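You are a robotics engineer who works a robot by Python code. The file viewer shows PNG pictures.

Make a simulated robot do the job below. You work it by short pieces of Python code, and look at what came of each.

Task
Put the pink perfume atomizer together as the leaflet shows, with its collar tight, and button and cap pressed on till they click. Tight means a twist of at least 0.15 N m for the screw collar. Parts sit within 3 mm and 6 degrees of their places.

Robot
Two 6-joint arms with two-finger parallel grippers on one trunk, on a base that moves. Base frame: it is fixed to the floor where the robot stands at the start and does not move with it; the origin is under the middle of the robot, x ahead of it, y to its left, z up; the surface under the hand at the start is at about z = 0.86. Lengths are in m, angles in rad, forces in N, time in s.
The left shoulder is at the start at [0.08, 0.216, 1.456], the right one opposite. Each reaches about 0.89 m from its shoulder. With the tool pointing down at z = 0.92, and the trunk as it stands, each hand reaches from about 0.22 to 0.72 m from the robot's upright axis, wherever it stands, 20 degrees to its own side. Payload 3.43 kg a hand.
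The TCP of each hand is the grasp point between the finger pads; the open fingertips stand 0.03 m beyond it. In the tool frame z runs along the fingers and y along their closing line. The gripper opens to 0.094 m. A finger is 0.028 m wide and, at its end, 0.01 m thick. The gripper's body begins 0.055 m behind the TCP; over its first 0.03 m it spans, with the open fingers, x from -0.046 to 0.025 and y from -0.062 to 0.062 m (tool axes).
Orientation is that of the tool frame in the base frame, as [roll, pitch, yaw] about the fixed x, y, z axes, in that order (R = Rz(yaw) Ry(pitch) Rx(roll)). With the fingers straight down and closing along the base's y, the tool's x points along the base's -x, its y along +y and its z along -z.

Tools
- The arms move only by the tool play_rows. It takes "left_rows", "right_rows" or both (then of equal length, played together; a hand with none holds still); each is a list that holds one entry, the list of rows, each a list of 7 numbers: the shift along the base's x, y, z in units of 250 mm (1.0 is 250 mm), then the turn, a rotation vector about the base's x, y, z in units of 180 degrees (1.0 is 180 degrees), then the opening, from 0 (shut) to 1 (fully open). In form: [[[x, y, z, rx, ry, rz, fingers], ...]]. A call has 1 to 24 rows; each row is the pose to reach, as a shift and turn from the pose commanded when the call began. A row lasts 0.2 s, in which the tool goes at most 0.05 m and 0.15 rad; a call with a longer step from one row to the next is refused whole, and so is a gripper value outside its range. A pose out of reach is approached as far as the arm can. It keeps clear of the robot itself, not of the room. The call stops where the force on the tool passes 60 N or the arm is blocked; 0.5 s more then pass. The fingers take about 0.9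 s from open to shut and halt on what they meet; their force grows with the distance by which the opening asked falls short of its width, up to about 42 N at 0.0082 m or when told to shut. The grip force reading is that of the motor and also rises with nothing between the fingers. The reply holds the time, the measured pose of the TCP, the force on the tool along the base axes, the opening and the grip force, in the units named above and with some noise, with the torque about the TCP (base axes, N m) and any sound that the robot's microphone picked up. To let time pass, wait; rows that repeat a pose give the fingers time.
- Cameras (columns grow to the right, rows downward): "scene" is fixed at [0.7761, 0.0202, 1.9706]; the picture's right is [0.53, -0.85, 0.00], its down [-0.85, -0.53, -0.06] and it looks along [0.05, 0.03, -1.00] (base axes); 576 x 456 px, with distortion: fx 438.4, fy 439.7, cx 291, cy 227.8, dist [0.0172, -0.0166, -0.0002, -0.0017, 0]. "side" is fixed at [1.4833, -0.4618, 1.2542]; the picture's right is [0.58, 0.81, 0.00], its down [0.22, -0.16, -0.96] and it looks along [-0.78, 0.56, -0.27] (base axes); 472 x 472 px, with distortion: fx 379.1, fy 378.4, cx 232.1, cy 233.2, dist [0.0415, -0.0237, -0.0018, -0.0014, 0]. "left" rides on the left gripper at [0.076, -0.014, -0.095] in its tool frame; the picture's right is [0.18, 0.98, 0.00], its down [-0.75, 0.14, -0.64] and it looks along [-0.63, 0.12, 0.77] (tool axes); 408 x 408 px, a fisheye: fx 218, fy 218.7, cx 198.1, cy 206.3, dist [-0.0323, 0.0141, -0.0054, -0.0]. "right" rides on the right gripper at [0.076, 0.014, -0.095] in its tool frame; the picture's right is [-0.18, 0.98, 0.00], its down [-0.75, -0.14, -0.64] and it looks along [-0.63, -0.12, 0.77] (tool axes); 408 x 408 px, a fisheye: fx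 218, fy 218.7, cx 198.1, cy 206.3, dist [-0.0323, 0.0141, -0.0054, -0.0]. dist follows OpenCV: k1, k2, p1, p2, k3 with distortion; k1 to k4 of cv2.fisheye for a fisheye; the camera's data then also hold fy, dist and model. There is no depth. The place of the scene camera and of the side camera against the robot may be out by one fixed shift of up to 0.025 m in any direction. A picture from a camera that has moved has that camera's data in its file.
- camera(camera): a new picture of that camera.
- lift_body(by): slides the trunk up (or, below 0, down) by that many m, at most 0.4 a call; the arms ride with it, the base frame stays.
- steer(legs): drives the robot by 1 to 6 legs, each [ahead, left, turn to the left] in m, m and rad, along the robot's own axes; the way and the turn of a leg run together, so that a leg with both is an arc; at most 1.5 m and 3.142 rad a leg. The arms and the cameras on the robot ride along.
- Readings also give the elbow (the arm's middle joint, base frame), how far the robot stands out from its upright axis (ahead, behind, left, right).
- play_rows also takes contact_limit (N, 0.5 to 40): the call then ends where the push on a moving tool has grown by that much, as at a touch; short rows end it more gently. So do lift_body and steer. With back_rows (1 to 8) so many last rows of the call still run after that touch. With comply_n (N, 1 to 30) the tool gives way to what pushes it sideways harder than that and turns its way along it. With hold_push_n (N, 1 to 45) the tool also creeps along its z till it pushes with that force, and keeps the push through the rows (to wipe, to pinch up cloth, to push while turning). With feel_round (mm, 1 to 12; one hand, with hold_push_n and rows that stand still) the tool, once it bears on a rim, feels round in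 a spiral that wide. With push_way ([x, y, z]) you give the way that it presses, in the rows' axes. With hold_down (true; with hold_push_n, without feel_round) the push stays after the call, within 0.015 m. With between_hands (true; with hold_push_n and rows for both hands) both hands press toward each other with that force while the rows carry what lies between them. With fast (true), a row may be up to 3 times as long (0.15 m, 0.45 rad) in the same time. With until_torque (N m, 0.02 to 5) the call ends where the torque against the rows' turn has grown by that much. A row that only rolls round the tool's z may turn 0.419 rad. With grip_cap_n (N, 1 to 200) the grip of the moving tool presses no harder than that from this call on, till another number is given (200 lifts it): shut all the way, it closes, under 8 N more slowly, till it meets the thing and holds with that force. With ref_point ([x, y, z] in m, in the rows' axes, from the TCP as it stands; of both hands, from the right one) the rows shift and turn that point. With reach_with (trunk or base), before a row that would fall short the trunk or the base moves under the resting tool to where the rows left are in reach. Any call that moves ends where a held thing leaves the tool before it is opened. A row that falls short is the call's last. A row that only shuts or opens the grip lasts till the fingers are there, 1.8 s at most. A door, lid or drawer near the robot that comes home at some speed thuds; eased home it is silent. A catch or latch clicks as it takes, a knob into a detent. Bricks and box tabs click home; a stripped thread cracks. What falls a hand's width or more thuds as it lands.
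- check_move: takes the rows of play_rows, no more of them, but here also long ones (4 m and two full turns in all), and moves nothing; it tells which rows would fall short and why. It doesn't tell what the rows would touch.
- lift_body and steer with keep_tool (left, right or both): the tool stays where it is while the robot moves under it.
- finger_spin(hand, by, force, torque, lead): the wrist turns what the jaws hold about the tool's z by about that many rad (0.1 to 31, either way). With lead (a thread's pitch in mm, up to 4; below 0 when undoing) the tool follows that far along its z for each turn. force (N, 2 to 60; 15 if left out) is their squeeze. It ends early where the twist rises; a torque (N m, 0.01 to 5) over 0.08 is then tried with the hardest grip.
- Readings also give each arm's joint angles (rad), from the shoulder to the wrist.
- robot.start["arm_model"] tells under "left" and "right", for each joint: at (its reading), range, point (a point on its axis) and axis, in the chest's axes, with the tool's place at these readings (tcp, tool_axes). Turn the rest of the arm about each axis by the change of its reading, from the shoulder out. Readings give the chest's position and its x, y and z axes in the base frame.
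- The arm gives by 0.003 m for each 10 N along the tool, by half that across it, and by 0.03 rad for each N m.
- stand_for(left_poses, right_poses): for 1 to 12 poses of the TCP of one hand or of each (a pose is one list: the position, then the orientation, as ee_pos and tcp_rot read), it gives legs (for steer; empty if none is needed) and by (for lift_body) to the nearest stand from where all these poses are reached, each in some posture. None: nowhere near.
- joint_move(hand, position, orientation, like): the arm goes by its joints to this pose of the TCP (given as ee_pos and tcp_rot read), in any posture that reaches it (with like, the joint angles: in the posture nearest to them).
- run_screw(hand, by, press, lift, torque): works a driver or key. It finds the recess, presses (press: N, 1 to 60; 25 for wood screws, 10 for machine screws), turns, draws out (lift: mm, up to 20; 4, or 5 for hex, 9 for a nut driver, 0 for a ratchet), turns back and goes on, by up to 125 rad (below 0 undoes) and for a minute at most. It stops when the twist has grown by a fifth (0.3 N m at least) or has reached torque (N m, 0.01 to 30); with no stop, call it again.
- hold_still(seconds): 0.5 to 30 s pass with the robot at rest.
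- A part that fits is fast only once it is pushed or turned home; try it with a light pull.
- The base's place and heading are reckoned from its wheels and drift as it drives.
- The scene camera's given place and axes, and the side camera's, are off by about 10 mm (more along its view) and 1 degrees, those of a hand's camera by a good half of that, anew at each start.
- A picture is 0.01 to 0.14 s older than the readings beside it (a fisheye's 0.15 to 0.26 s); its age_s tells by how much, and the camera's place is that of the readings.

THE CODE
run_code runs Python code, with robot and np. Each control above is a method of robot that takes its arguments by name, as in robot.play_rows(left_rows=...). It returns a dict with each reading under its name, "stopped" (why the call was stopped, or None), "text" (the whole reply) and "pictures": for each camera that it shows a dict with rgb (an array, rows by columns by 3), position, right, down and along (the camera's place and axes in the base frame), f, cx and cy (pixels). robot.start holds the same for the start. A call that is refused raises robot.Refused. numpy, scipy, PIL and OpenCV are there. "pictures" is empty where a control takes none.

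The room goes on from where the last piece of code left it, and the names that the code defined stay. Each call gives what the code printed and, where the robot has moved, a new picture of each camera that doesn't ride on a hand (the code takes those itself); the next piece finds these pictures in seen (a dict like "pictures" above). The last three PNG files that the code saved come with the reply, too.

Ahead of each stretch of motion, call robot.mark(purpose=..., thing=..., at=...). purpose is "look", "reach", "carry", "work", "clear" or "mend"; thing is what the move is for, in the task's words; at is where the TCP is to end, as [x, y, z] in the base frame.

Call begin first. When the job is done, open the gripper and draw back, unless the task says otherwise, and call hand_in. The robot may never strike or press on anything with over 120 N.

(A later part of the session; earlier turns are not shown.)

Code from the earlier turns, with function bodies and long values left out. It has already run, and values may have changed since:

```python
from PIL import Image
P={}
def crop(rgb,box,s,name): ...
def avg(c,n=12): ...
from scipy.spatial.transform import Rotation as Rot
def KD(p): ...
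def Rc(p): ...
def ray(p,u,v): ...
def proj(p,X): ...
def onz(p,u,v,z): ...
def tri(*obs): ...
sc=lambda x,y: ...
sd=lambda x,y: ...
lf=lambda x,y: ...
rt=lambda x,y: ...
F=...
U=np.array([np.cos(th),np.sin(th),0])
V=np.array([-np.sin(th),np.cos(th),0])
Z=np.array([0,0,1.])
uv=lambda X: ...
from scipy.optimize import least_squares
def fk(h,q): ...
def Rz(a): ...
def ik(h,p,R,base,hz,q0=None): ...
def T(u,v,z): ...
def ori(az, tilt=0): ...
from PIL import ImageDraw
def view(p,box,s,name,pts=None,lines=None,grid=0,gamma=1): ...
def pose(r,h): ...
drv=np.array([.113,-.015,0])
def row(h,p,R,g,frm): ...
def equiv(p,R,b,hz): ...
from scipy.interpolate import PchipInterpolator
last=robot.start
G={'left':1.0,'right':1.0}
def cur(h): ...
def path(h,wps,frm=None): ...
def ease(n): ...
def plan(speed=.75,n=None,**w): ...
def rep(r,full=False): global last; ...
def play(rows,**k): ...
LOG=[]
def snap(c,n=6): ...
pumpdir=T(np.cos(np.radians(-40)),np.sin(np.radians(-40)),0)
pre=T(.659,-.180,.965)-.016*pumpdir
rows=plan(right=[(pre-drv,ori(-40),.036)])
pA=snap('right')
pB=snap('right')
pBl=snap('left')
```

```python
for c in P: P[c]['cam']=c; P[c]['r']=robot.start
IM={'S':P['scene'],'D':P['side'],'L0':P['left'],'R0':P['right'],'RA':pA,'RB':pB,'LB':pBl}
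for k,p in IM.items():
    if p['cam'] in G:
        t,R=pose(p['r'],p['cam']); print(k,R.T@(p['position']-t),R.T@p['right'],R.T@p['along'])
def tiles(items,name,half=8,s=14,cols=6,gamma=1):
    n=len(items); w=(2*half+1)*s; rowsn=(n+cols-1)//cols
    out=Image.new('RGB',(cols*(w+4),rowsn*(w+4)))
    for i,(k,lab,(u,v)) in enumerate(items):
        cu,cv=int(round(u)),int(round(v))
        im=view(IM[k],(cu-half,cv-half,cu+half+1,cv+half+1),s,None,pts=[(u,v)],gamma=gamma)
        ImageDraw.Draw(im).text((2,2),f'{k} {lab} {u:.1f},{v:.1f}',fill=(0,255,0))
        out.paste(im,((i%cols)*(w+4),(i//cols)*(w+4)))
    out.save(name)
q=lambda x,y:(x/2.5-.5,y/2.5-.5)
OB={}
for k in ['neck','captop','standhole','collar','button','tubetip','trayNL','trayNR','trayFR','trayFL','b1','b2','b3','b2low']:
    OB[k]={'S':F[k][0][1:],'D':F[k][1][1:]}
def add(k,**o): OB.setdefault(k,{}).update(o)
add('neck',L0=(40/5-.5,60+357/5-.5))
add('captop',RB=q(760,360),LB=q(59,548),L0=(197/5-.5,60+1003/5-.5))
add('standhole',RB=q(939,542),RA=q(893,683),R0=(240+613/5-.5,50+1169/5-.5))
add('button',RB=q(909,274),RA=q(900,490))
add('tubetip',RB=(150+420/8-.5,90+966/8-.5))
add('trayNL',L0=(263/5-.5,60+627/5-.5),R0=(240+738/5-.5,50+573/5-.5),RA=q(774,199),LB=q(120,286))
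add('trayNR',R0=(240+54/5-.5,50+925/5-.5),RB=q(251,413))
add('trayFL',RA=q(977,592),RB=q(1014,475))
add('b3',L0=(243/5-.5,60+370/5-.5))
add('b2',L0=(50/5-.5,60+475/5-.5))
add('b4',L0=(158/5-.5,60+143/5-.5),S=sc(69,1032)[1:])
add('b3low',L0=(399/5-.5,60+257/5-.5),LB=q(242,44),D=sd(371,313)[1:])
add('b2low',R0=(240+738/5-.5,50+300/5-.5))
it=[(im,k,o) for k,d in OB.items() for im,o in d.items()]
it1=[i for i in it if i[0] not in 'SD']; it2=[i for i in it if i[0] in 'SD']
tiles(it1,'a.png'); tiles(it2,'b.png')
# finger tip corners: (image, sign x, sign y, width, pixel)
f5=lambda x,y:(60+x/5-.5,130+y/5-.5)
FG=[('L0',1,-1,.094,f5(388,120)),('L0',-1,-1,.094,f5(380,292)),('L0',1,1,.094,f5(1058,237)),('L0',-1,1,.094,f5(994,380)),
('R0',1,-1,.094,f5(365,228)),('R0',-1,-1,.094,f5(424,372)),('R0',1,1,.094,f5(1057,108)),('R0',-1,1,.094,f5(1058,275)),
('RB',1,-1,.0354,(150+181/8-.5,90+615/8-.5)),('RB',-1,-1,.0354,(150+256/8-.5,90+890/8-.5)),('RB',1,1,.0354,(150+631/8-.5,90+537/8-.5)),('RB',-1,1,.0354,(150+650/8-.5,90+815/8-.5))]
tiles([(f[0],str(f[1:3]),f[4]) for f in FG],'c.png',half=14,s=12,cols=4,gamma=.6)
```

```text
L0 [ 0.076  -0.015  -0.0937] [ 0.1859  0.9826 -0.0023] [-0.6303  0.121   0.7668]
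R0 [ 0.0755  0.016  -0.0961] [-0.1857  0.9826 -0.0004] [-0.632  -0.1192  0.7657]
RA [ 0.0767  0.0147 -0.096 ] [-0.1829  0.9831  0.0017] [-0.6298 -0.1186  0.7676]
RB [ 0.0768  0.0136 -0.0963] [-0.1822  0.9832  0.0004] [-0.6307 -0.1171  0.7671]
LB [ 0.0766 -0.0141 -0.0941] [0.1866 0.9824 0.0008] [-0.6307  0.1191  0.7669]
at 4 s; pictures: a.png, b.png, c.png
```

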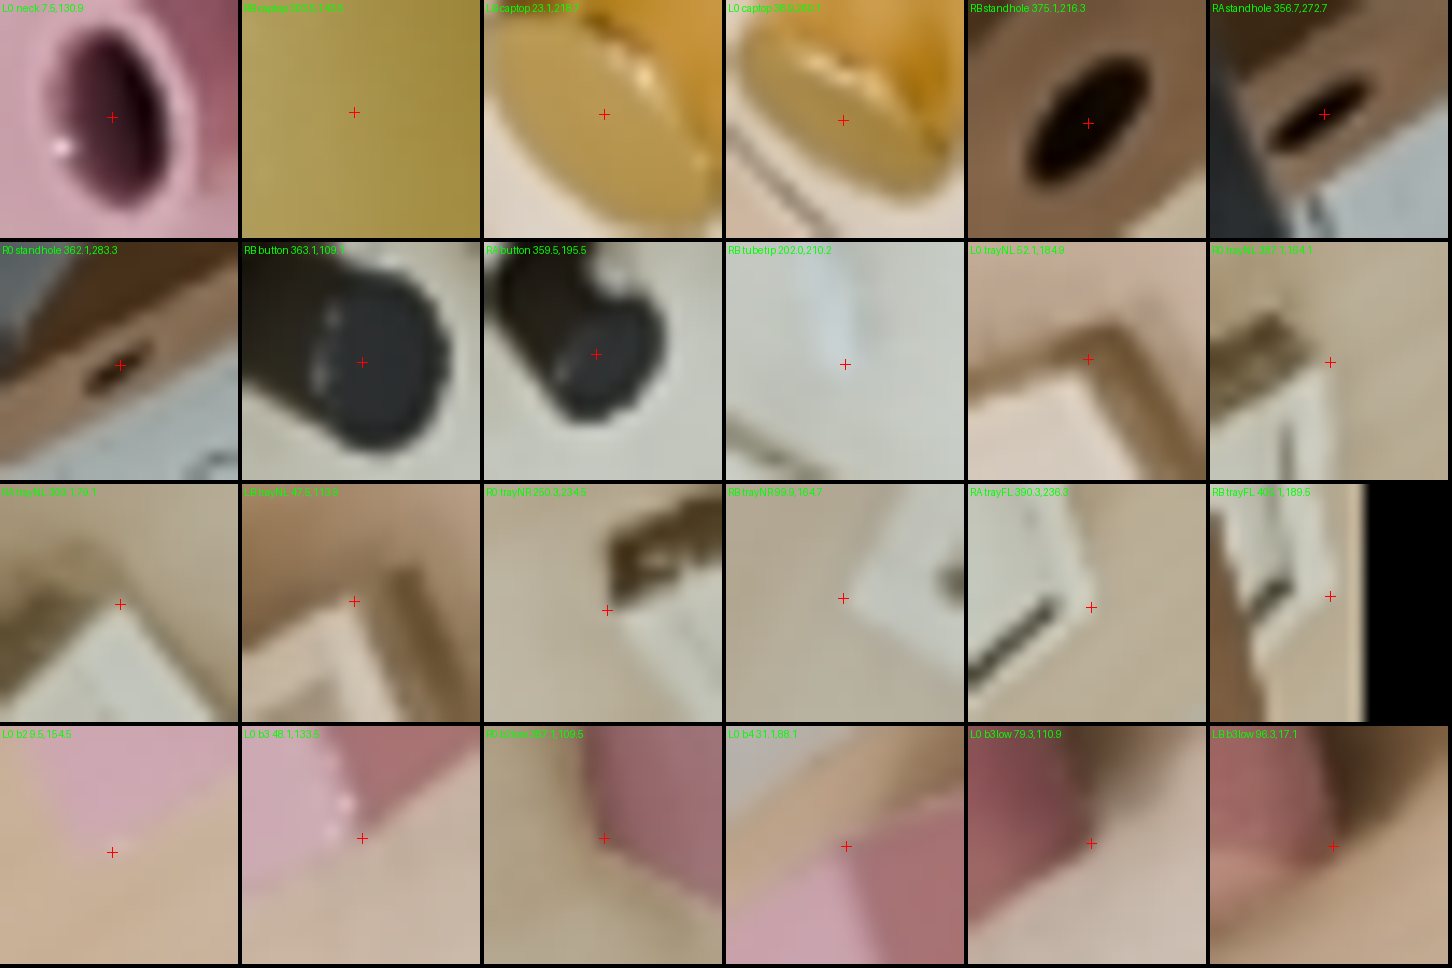

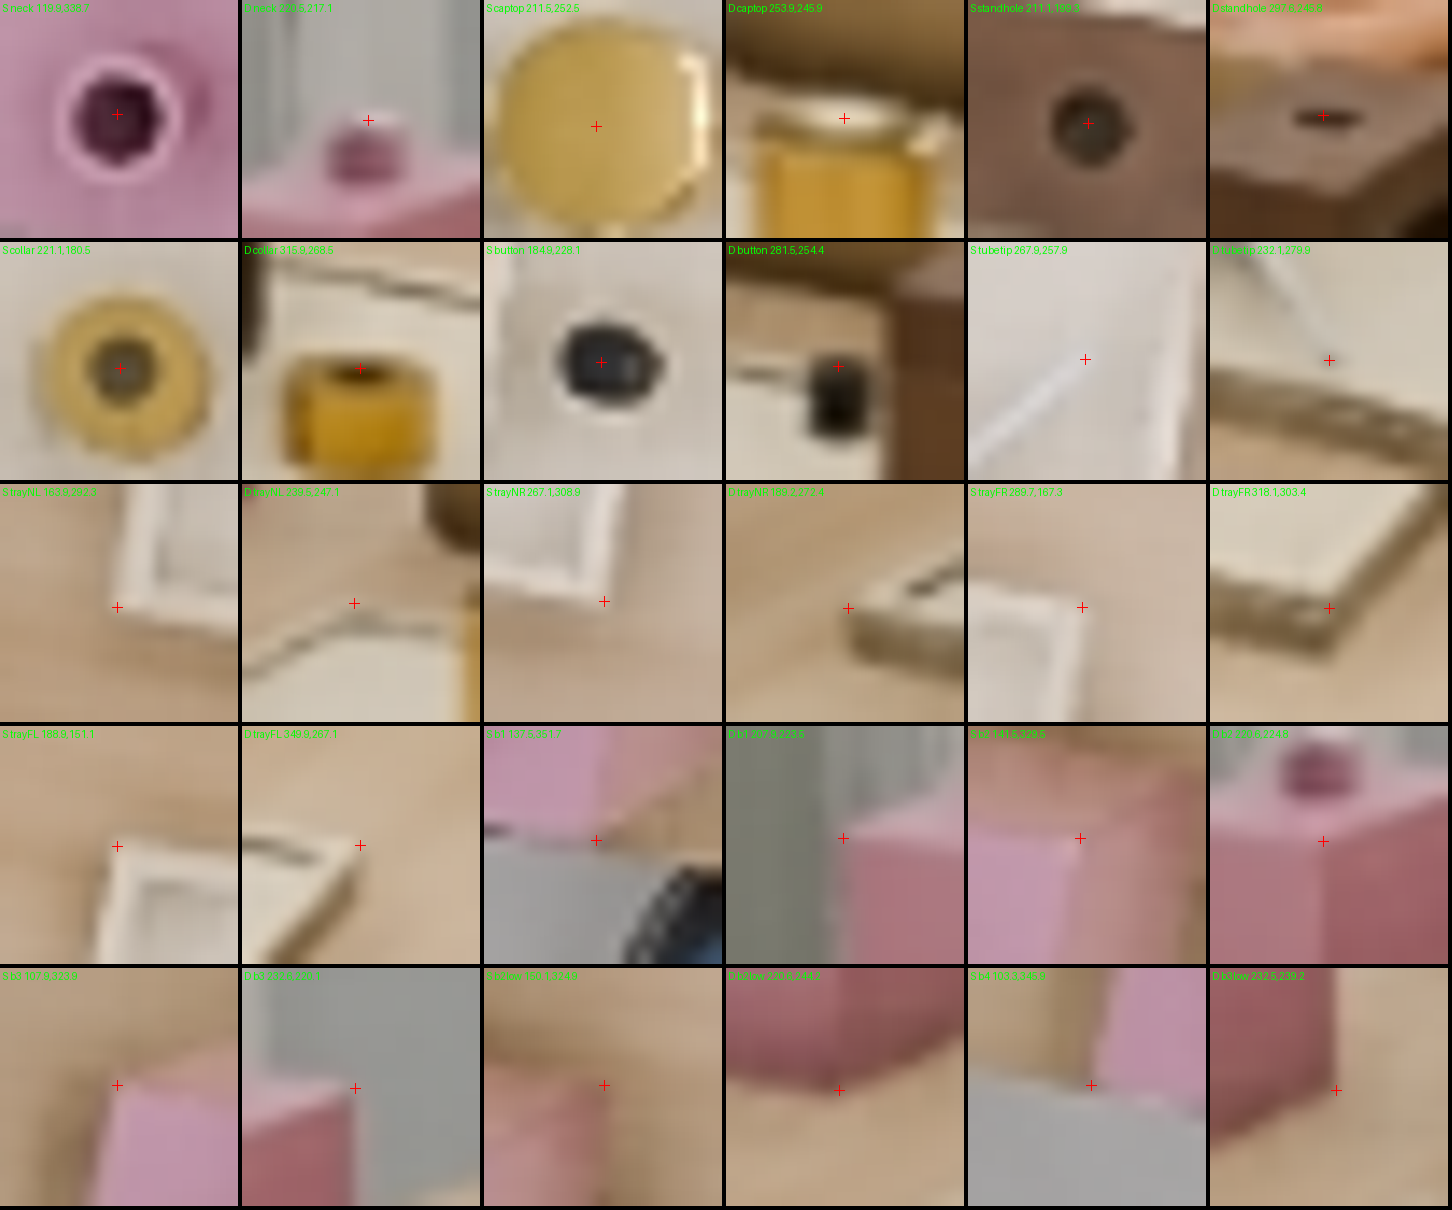

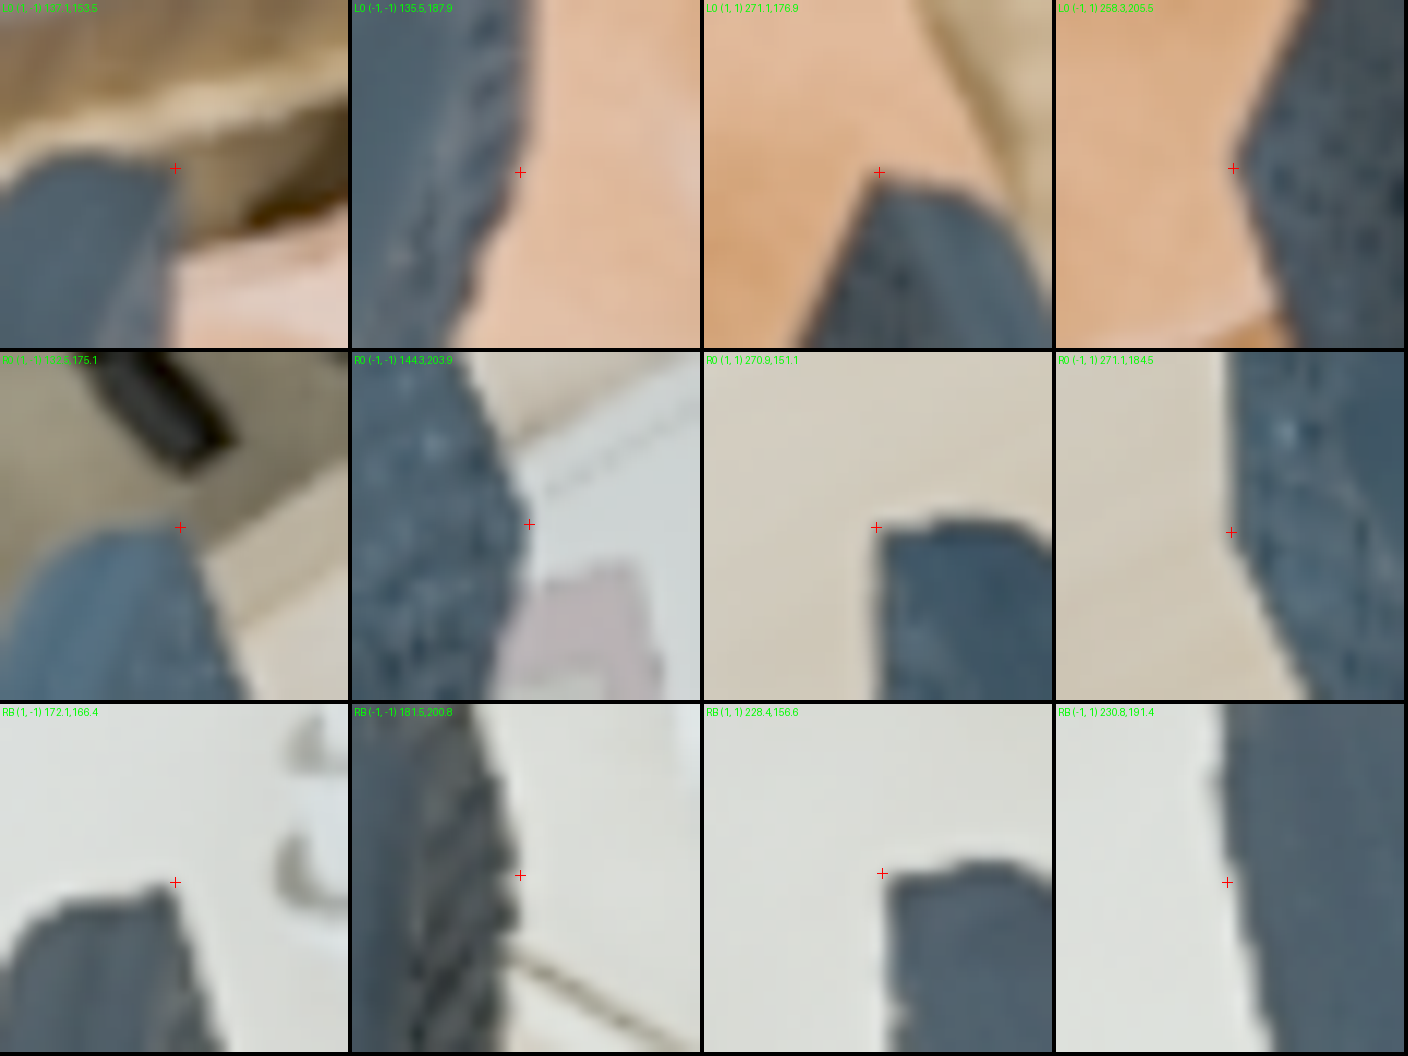

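```python
def nudge(k,im,du,dv): OB[k][im]=(OB[k][im][0]+du,OB[k][im][1]+dv)
nudge('captop','LB',-.7,.7); nudge('captop','L0',0,0); nudge('button','RB',1.2,0); nudge('button','RA',.8,.2); nudge('trayNL','L0',-.6,.7); nudge('trayNL','R0',-.3,0); nudge('tubetip','RB',-.4,0); nudge('b2','L0',-1,1); nudge('b3','L0',-.4,0); nudge('b2low','R0',-.3,.6)
nudge('neck','S',0,.4); nudge('standhole','S',.1,.3); nudge('standhole','D',.3,.2); nudge('collar','S',.2,.2); nudge('collar','D',0,.3); nudge('trayNR','RB',.3,0); nudge('trayFL','RA',.3,-.5);nudge('trayNL','RA',0,-.4);nudge('b3low','LB',.5,0)
FG=[f+((.4 if f[1]>0 else (.6 if (f[0],f[2]) in[('L0',1),('R0',-1),('R0',1)] else 2.),)) for f in FG]
def mount0(h):
    s=1 if h=='right' else -1
    r=np.array([-s*.1853,.9827,0]);r/=np.linalg.norm(r);a=np.array([-.6305,-s*.1189,.767]);a-=r*(a@r);a/=np.linalg.norm(a)
    return np.array([.0762,s*.0144,-.095]),np.stack([r,np.cross(a,r),a],1)
def ortho(R): u,_,vt=np.linalg.svd(R); return u@vt
def toolpose(p):
    m,M=mount0(p['cam']); R=ortho(Rc(p))@M.T; t=p['position']-R@m
    t2,R2=pose(p['r'],p['cam'])
    return (t+t2)/2,ortho(R+R2)
PRE={'L0','R0','RA'}
rv=lambda v:Rot.from_rotvec(v).as_matrix()
CAL={}
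def withpose(p,t,R):
    q=dict(p); q.update(position=t,right=R[:,0],down=R[:,1],along=R[:,2]); return q
def tool_cal(k,C=None):
    C=C or CAL; p=IM[k]
    if 'tp' not in p: p['tp']=toolpose(p)
    t,R=p['tp']; e=C.get('im'+k,np.zeros(6)); t=t+e[:3];R=rv(e[3:])@R
    if p['cam']=='left': t=t+C['armoff']
    if k in PRE: d=C['drift']; t=Rz(d[2])@t+np.r_[d[:2],0];R=Rz(d[2])@R
    return t,R
def mount(h,C=None):
    C=C or CAL; m,M=mount0(h); e=C[h]; return m+e[:3],rv(e[3:])@M
def cam(k,C=None):
    C=C or CAL; p=IM[k]
    if p['cam'] in G:
        t,R=tool_cal(k,C); m,M=mount(p['cam'],C); return withpose(p,t+R@m,R@M)
    e=C[p['cam']]; return withpose(p,p['position']+e[:3]+C['shift'],rv(e[3:])@ortho(Rc(p)))
SIG={}
EXTRA=[]
XP={}
def BA(verbose=True):
    global CAL,COV,SL
    pr={'left':[.004]*3+[.008]*3,'right':[.004]*3+[.008]*3,'scene':[.012]*3+[.015]*3,'side':[.012]*3+[.015]*3,'shift':[.012]*3,'drift':[.003,.003,.005],'fing':[.002,.0005,.0008],'armoff':[.001]*3}
    pr.update(XP)
    used={im for d in OB.values() for im in d}
    for k in used:
        if IM[k]['cam'] in G: pr['im'+k]=[.0005]*3+[.0015]*3
    x0=[];SL={}
    for k,s in pr.items(): SL[k]=slice(len(x0),len(x0)+len(s)); x0+=list(CAL.get(k,np.zeros(len(s))))
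    for k,d in OB.items():
        SL['X'+k]=slice(len(x0),len(x0)+3); x0+=list(CAL['X'+k] if 'X'+k in CAL else tri(*[(IM[im],*o) for im,o in d.items()])[0])
    def res(x,show=False):
        C={k:x[s] for k,s in SL.items()}; r=[C[k]/np.array(s) for k,s in pr.items()]
        for im in sorted(used):
            ks=[k for k in OB if im in OB[k]]
            e=proj(cam(im,C),np.array([C['X'+k] for k in ks]))-np.array([OB[k][im] for k in ks])
            r.append((e/np.array([SIG.get((k,im),.45) for k in ks])[:,None]).ravel())
            if show: print(im,' '.join(f'{k}({a:.1f},{b:.1f})' for k,(a,b) in zip(ks,e) if np.hypot(a,b)>.6))
        fe=[];mc={h:withpose(P[h],*mount(h,C)) for h in G}
        for im,sx,sy,w,o,sg in FG:
            f=C['fing']; e=proj(mc[IM[im]['cam']],np.array([sx*(.013+f[0]),sy*(w/2+f[2]),.03+f[1]]))[0]-o; r.append(e/np.array([.4,sg])); fe.append(e)
        if show: print('fingers',np.round(fe,1).tolist())
        for grp in [['trayNL','trayNR','trayFL','trayFR'],['b1','b2','b3','b4']]:
            z=np.array([C['X'+k][2] for k in grp]); r.append((z-z.mean())/.0003)
        for f in EXTRA: r.append(f(C))
        return np.concatenate(r)
    s=least_squares(res,np.array(x0),x_scale=.001,loss='soft_l1',f_scale=2)
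    CAL={k:s.x[sl] for k,sl in SL.items()}; COV=np.linalg.inv(s.jac.T@s.jac); sd_=np.sqrt(np.diag(COV))
    res(s.x,True)
    for k,sl in SL.items():
        if k[0]=='X': print(k,uv(CAL[k]),(sd_[sl]*1e3).round(1))
        elif verbose and k[:2]!='im': print(k,(CAL[k]*1e3).round(1),(sd_[sl]*1e3).round(1))
BA()
```

```text
D trayNL(-0.6,-0.2)
L0 
LB 
R0 
RA 
RB 
S 
fingers [[-0.3, -0.0], [0.2, -2.1], [-0.0, 0.2], [0.1, -0.3], [-0.5, -0.6], [0.1, 0.3], [-0.0, 0.1], [-0.0, 0.1], [0.2, -0.0], [0.2, -2.6], [-1.0, 0.4], [1.0, -1.0]]
left [  7.1  -3.7  -2.6   7.1 -11.3  -3.5] [0.9 0.9 1.1 4.8 5.5 3. ]
right [ 3.  -3.1 -0.5 -4.   2.2  3.5] [0.8 0.5 1.1 3.  4.  2.6]
scene [ -6.1  -0.2   2.8  -7.7 -13.3  -6.3] [9.3 9.1 7.7 7.9 7.5 3.5]
side [ 0.8 -8.3 -2.3 -9.3  3.4  3.7] [8.3 8.5 7.7 4.3 3.1 3.8]
shift [-5.3 -8.5  0.4] [7.8 8.3 7.4]
drift [-3.3 -0.3  1. ] [1.  1.5 2.3]
fing [0.5 0.  0.6] [0.2 0.5 0.3]
armoff [ 0.2 -0.1  0.2] [0.8 0.9 0.9]
Xneck [0.4644 0.0648 0.9434] [1.2 1.4 1.6]
Xcaptop [ 0.6913 -0.1034  0.9204] [1.1 0.7 1.6]
Xstandhole [ 0.8158 -0.0835  0.9365] [1.5 1.  1.5]
Xcollar [ 0.8718 -0.0906  0.8841] [1.8 1.5 2.1]
Xbutton [ 0.7402 -0.0212  0.8801] [1.2 1.1 1.6]
Xtubetip [ 0.7019 -0.2371  0.8691] [1.3 1.  1.8]
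XtrayNL [0.5755 0.0049 0.8695] [0.9 0.9 1.5]
XtrayNR [ 0.5762 -0.2554  0.8696] [1.  1.  1.5]
XtrayFR [ 0.937  -0.2532  0.8696] [2.2 1.6 1.5]
XtrayFL [0.9355 0.0053 0.8697] [1.9 1.5 1.5]
Xb1 [0.4388 0.0242 0.9278] [1.5 1.5 1.6]
Xb2 [0.4905 0.0251 0.9278] [1.2 1.3 1.6]
Xb3 [0.4903 0.1031 0.9279] [1.2 1.3 1.6]
Xb2low [0.4899 0.0251 0.8587] [1.1 1.5 1.8]
Xb4 [0.4396 0.1049 0.9278] [1.2 1.4 1.6]
Xb3low [0.4896 0.1034 0.8579] [1.1 1.2 2.1]
at 4 s; pictures: none, as the robot has not moved
```

```python
def circ(c,a,r,n=40):
    a=a/np.linalg.norm(a); e1=np.cross(a,[0.3,.5,.81]);e1/=np.linalg.norm(e1);e2=np.cross(a,e1);t=np.linspace(0,2*np.pi,n)[:,None]
    return c+r*(np.cos(t)*e1+np.sin(t)*e2)
cB=cam('RB'); p8=lambda x,y:(150+x/8-.5,90+y/8-.5)
fl=tri((cB,*p8(324,592)),(cam('RA'),*q(562,599)),(cam('D'),*F['flange'][1][1:]),(cam('S'),*F['flange'][0][1:])); print(uv(fl[0]),fl[1])
fc=onz(cB,*p8(324,592),fl[0][2]); tip=onz(cB,*p8(417,964),0.868); ax=(tip-fc);Lp=np.linalg.norm(ax);ax/=Lp; print(uv(fc),uv(ax),Lp,np.degrees(np.arctan2(ax@V,ax@U)),np.degrees(np.arcsin(ax[2])))
prof=[(-.021,.002),(-.011,.002),(-.011,.006),(0,.006),(0,.0093),(.002,.0093),(.020,.0056),(.02,.0018),(Lp,.0018)]
def pump_lines(c,fc,ax): return [proj(c,circ(fc+s*ax,ax,r)) for s,r in prof]
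a=view(cB,(170,135,220,220),12,None,lines=pump_lines(cB,fc,ax),gamma=1.5); b=view(cB,(170,135,220,220),12,None,gamma=1.5)
def side_by(ims,name):
    o=Image.new('RGB',(sum(i.width for i in ims),max(i.height for i in ims)));x=0
    for i in ims: o.paste(i,(x,0));x+=i.width
    o.save(name)
side_by([a,b],'a.png')
side_by([view(cam(k),bx,12,None,lines=pump_lines(cam(k),fc,ax),gamma=1.5) for k,bx in[('RA',(208,220,243,260)),('S',(235,250,275,290)),('D',(212,255,247,290))]],'b.png')
ct=CAL['Xcaptop'];bt=CAL['Xbutton']
side_by([view(cam(k),bx,7,None,lines=[proj(cam(k),circ(np.r_[c[:2],z],Z,r)) for c,r in[(ct,.018),(bt,.007)] for z in(c[2],.865)]) for k,bx in[('RB',(255,85,380,175)),('RA',(275,175,375,255))]],'c.png')
```

```text
[ 0.6508 -0.1936  0.8751] [0.0008 0.0006 0.0004 0.0007]
[ 0.6516 -0.1939  0.8751] [ 0.7549 -0.6475 -0.1046] 0.06753127696890819 -40.6205646045984 -6.001282751930472
at 4 s; pictures: a.png, b.png, c.png
```

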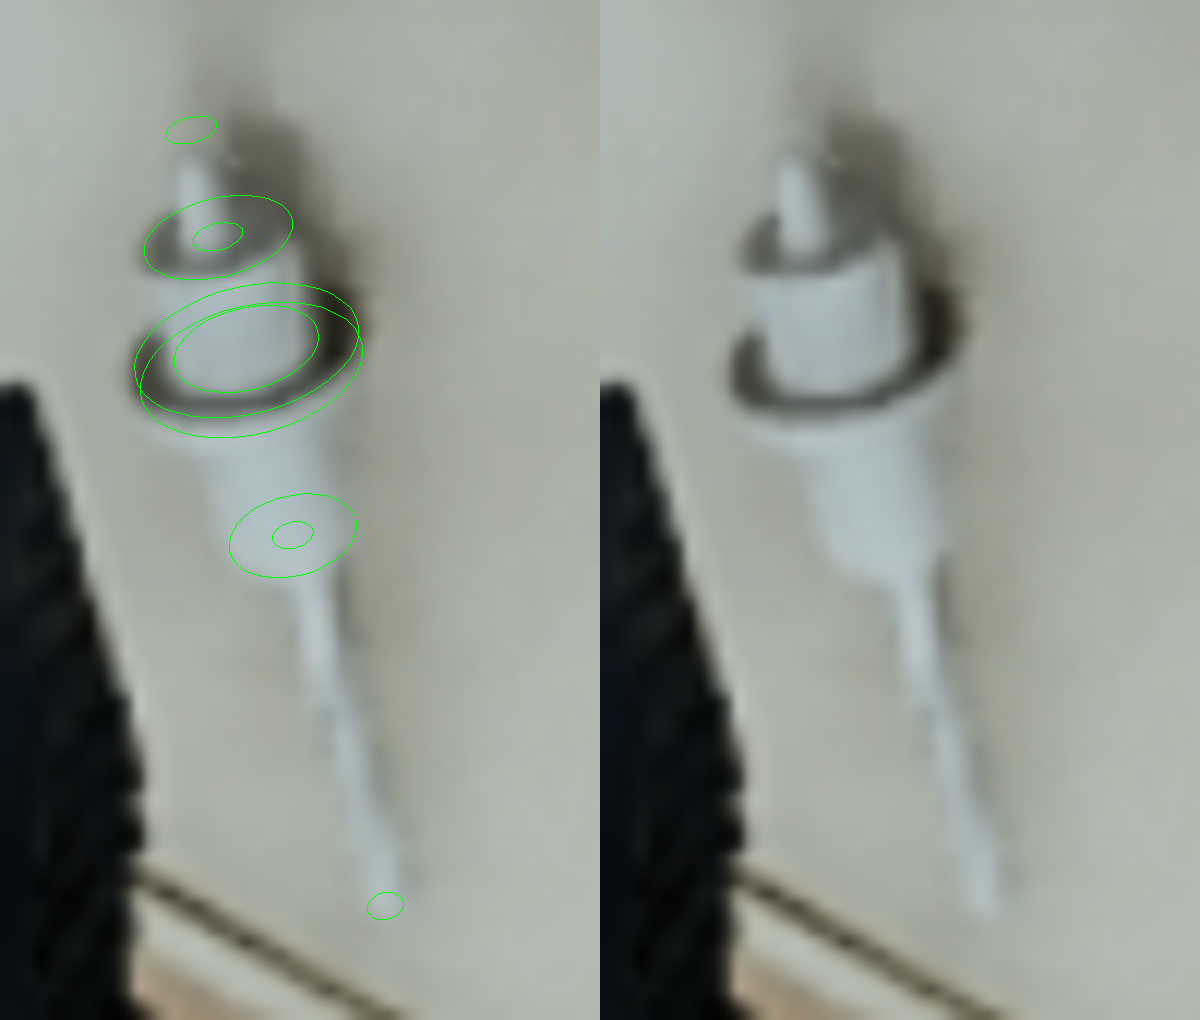

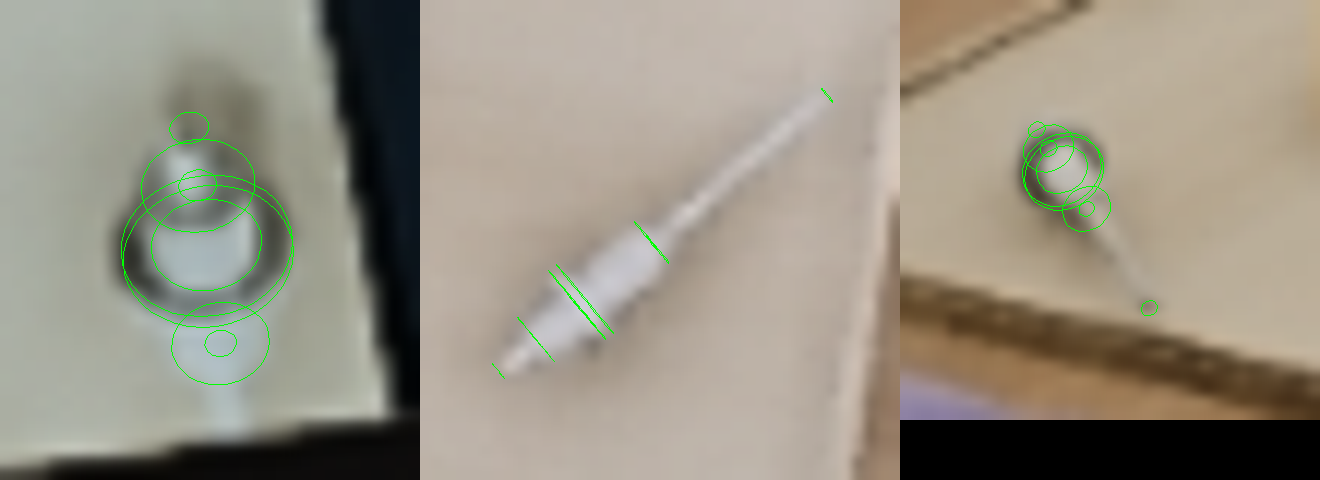

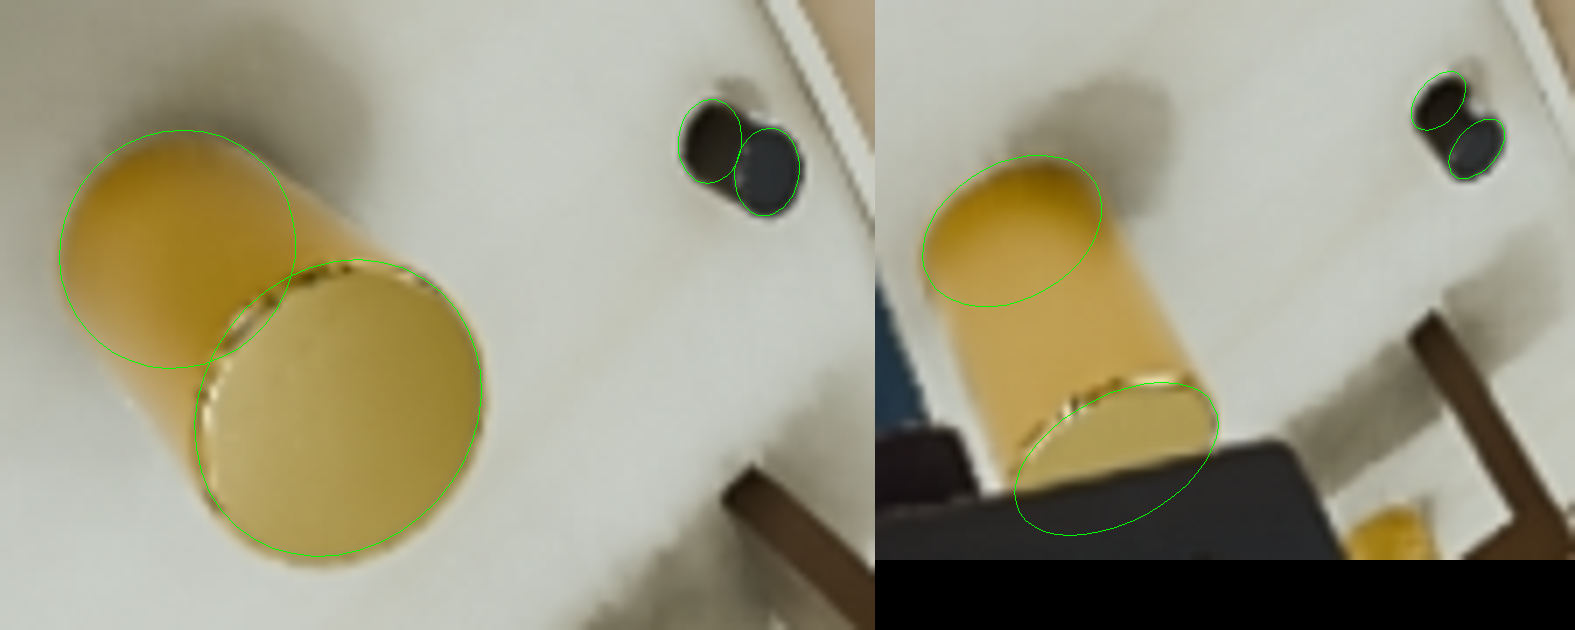

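```python
fc=T(.6513,-.1938,.875); az=-40.6; dh=T(np.cos(np.radians(az)),np.sin(np.radians(az)),0)
gp=fc-.017*dh; gp[2]=.899
robot.mark(purpose='reach',thing='pump',at=gp.tolist())
def cur(h):
    t,R=toolpose(dict(robot.camera(camera=h)['pictures'][h],cam=h,r=last)); return t,R
rows=plan(speed=.45,right=[(gp+.025*Z,ori(az),.032),(gp,ori(az),.030)])
print(robot.check_move(**rows)['text'])
play(rows)
IM['RC']=snap('right'); c=cam('RC')
prof=[(-.0195,.002),(-.011,.002),(-.011,.006),(0,.006),(0,.0096),(.002,.0096),(.020,.0056),(.02,.0018),(Lp,.0018)]
side_by([view(c,(165,135,255,265),8,None,lines=pump_lines(c,fc,ax)),view(c,(165,135,255,265),8,None,gamma=.8)],'a.png')
view(c,(0,0,408,408),2.5,'b.png',pts=proj(c,np.array([v for k,v in CAL.items() if k[0]=='X'])))
t,R=tool_cal('RC'); print(R.T@(fc-t),uv(t),uv(gp))
```

```text
every row is in reach
t: 5.1
right joints allow a turn about the tool's z of: [2.094, -3.84]
robot x, y, heading: [0.1141, -0.0139, 0.001]
chest position: [0.1145, -0.0148, 1.4557]
left uvz [0.6549 0.1853 1.0008] z [-0.0002 -0.0005 -1.    ] F [-0.7 -0.3 -0.3] T [0.01, 0.01, 0.01] w 0.0941 0.2
right uvz [ 0.6389 -0.1845  0.8981] z [-0.0018 -0.0006 -1.    ] F [-0.3 -1.3  1.4] T [0.04, -0.02, 0.02] w 0.0299 0.0
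snap 3 right
[-0.016   0.0006  0.0232] [ 0.6389 -0.1838  0.8983] [ 0.6384 -0.1827  0.899 ]
at 5 s; pictures: scene, side, a.png, b.png
```

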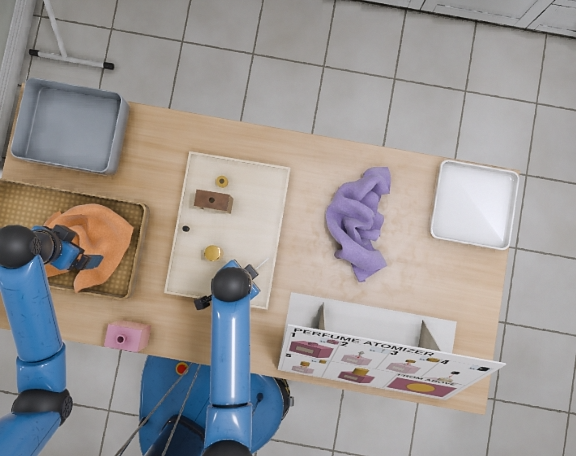

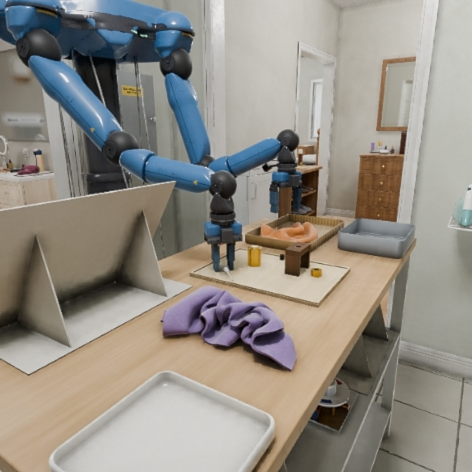

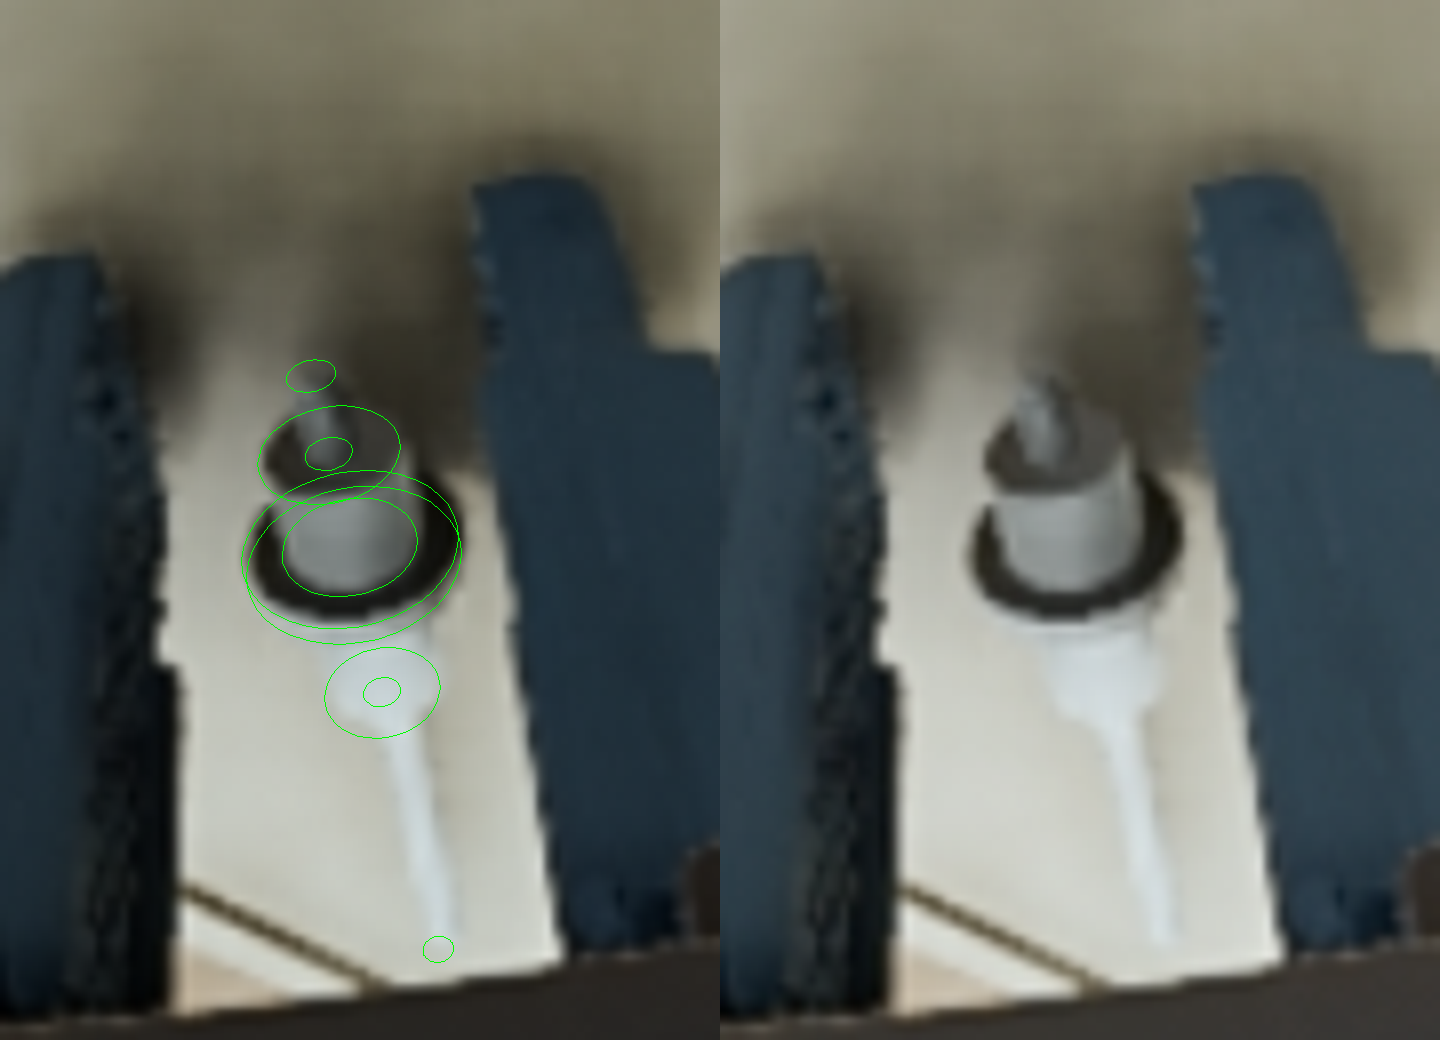

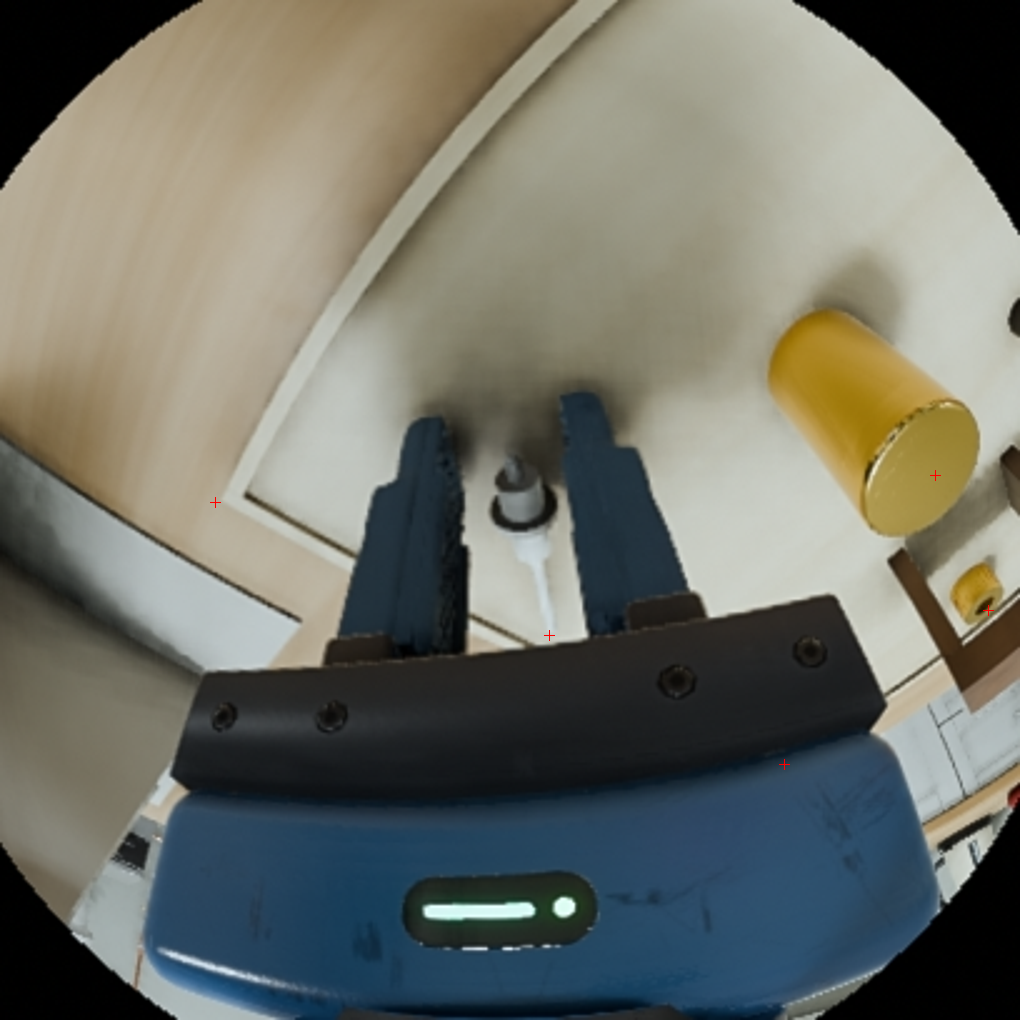

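```python
print(IM['RC']['age_s'])
rep(robot.hold_still(seconds=.5))
IM['RC']=snap('right'); c=cam('RC')
side_by([view(c,(165,135,255,265),8,None,lines=pump_lines(c,fc,ax)),view(c,(165,135,255,265),8,None,gamma=.8)],'a.png')
view(c,(0,0,408,408),2.5,'b.png',pts=proj(c,np.array([v for k,v in CAL.items() if k[0]=='X'])))
t,R=tool_cal('RC'); print(R.T@(fc-t),uv(t),uv(gp))
```

```text
0.17
t: 5.6
robot x, y, heading: [0.1141, -0.0139, 0.001]
chest position: [0.1148, -0.015, 1.4557]
left uvz [0.6549 0.1852 1.0007] z [-0.0002 -0.0005 -1.    ] F [-0.1 -0.5 -1.2] T [-0.02, 0.01, 0.01] w 0.0941 0.0
right uvz [ 0.6387 -0.1845  0.8981] z [-0.0004  0.0011 -1.    ] F [ 0.5 -0.3  1.3] T [0.02, -0.01, 0.03] w 0.0299 0.1
snap 4 right
[-0.016   0.0007  0.0232] [ 0.6387 -0.1839  0.8982] [ 0.6384 -0.1827  0.899 ]
at 6 s; pictures: scene, side, a.png, b.png
```

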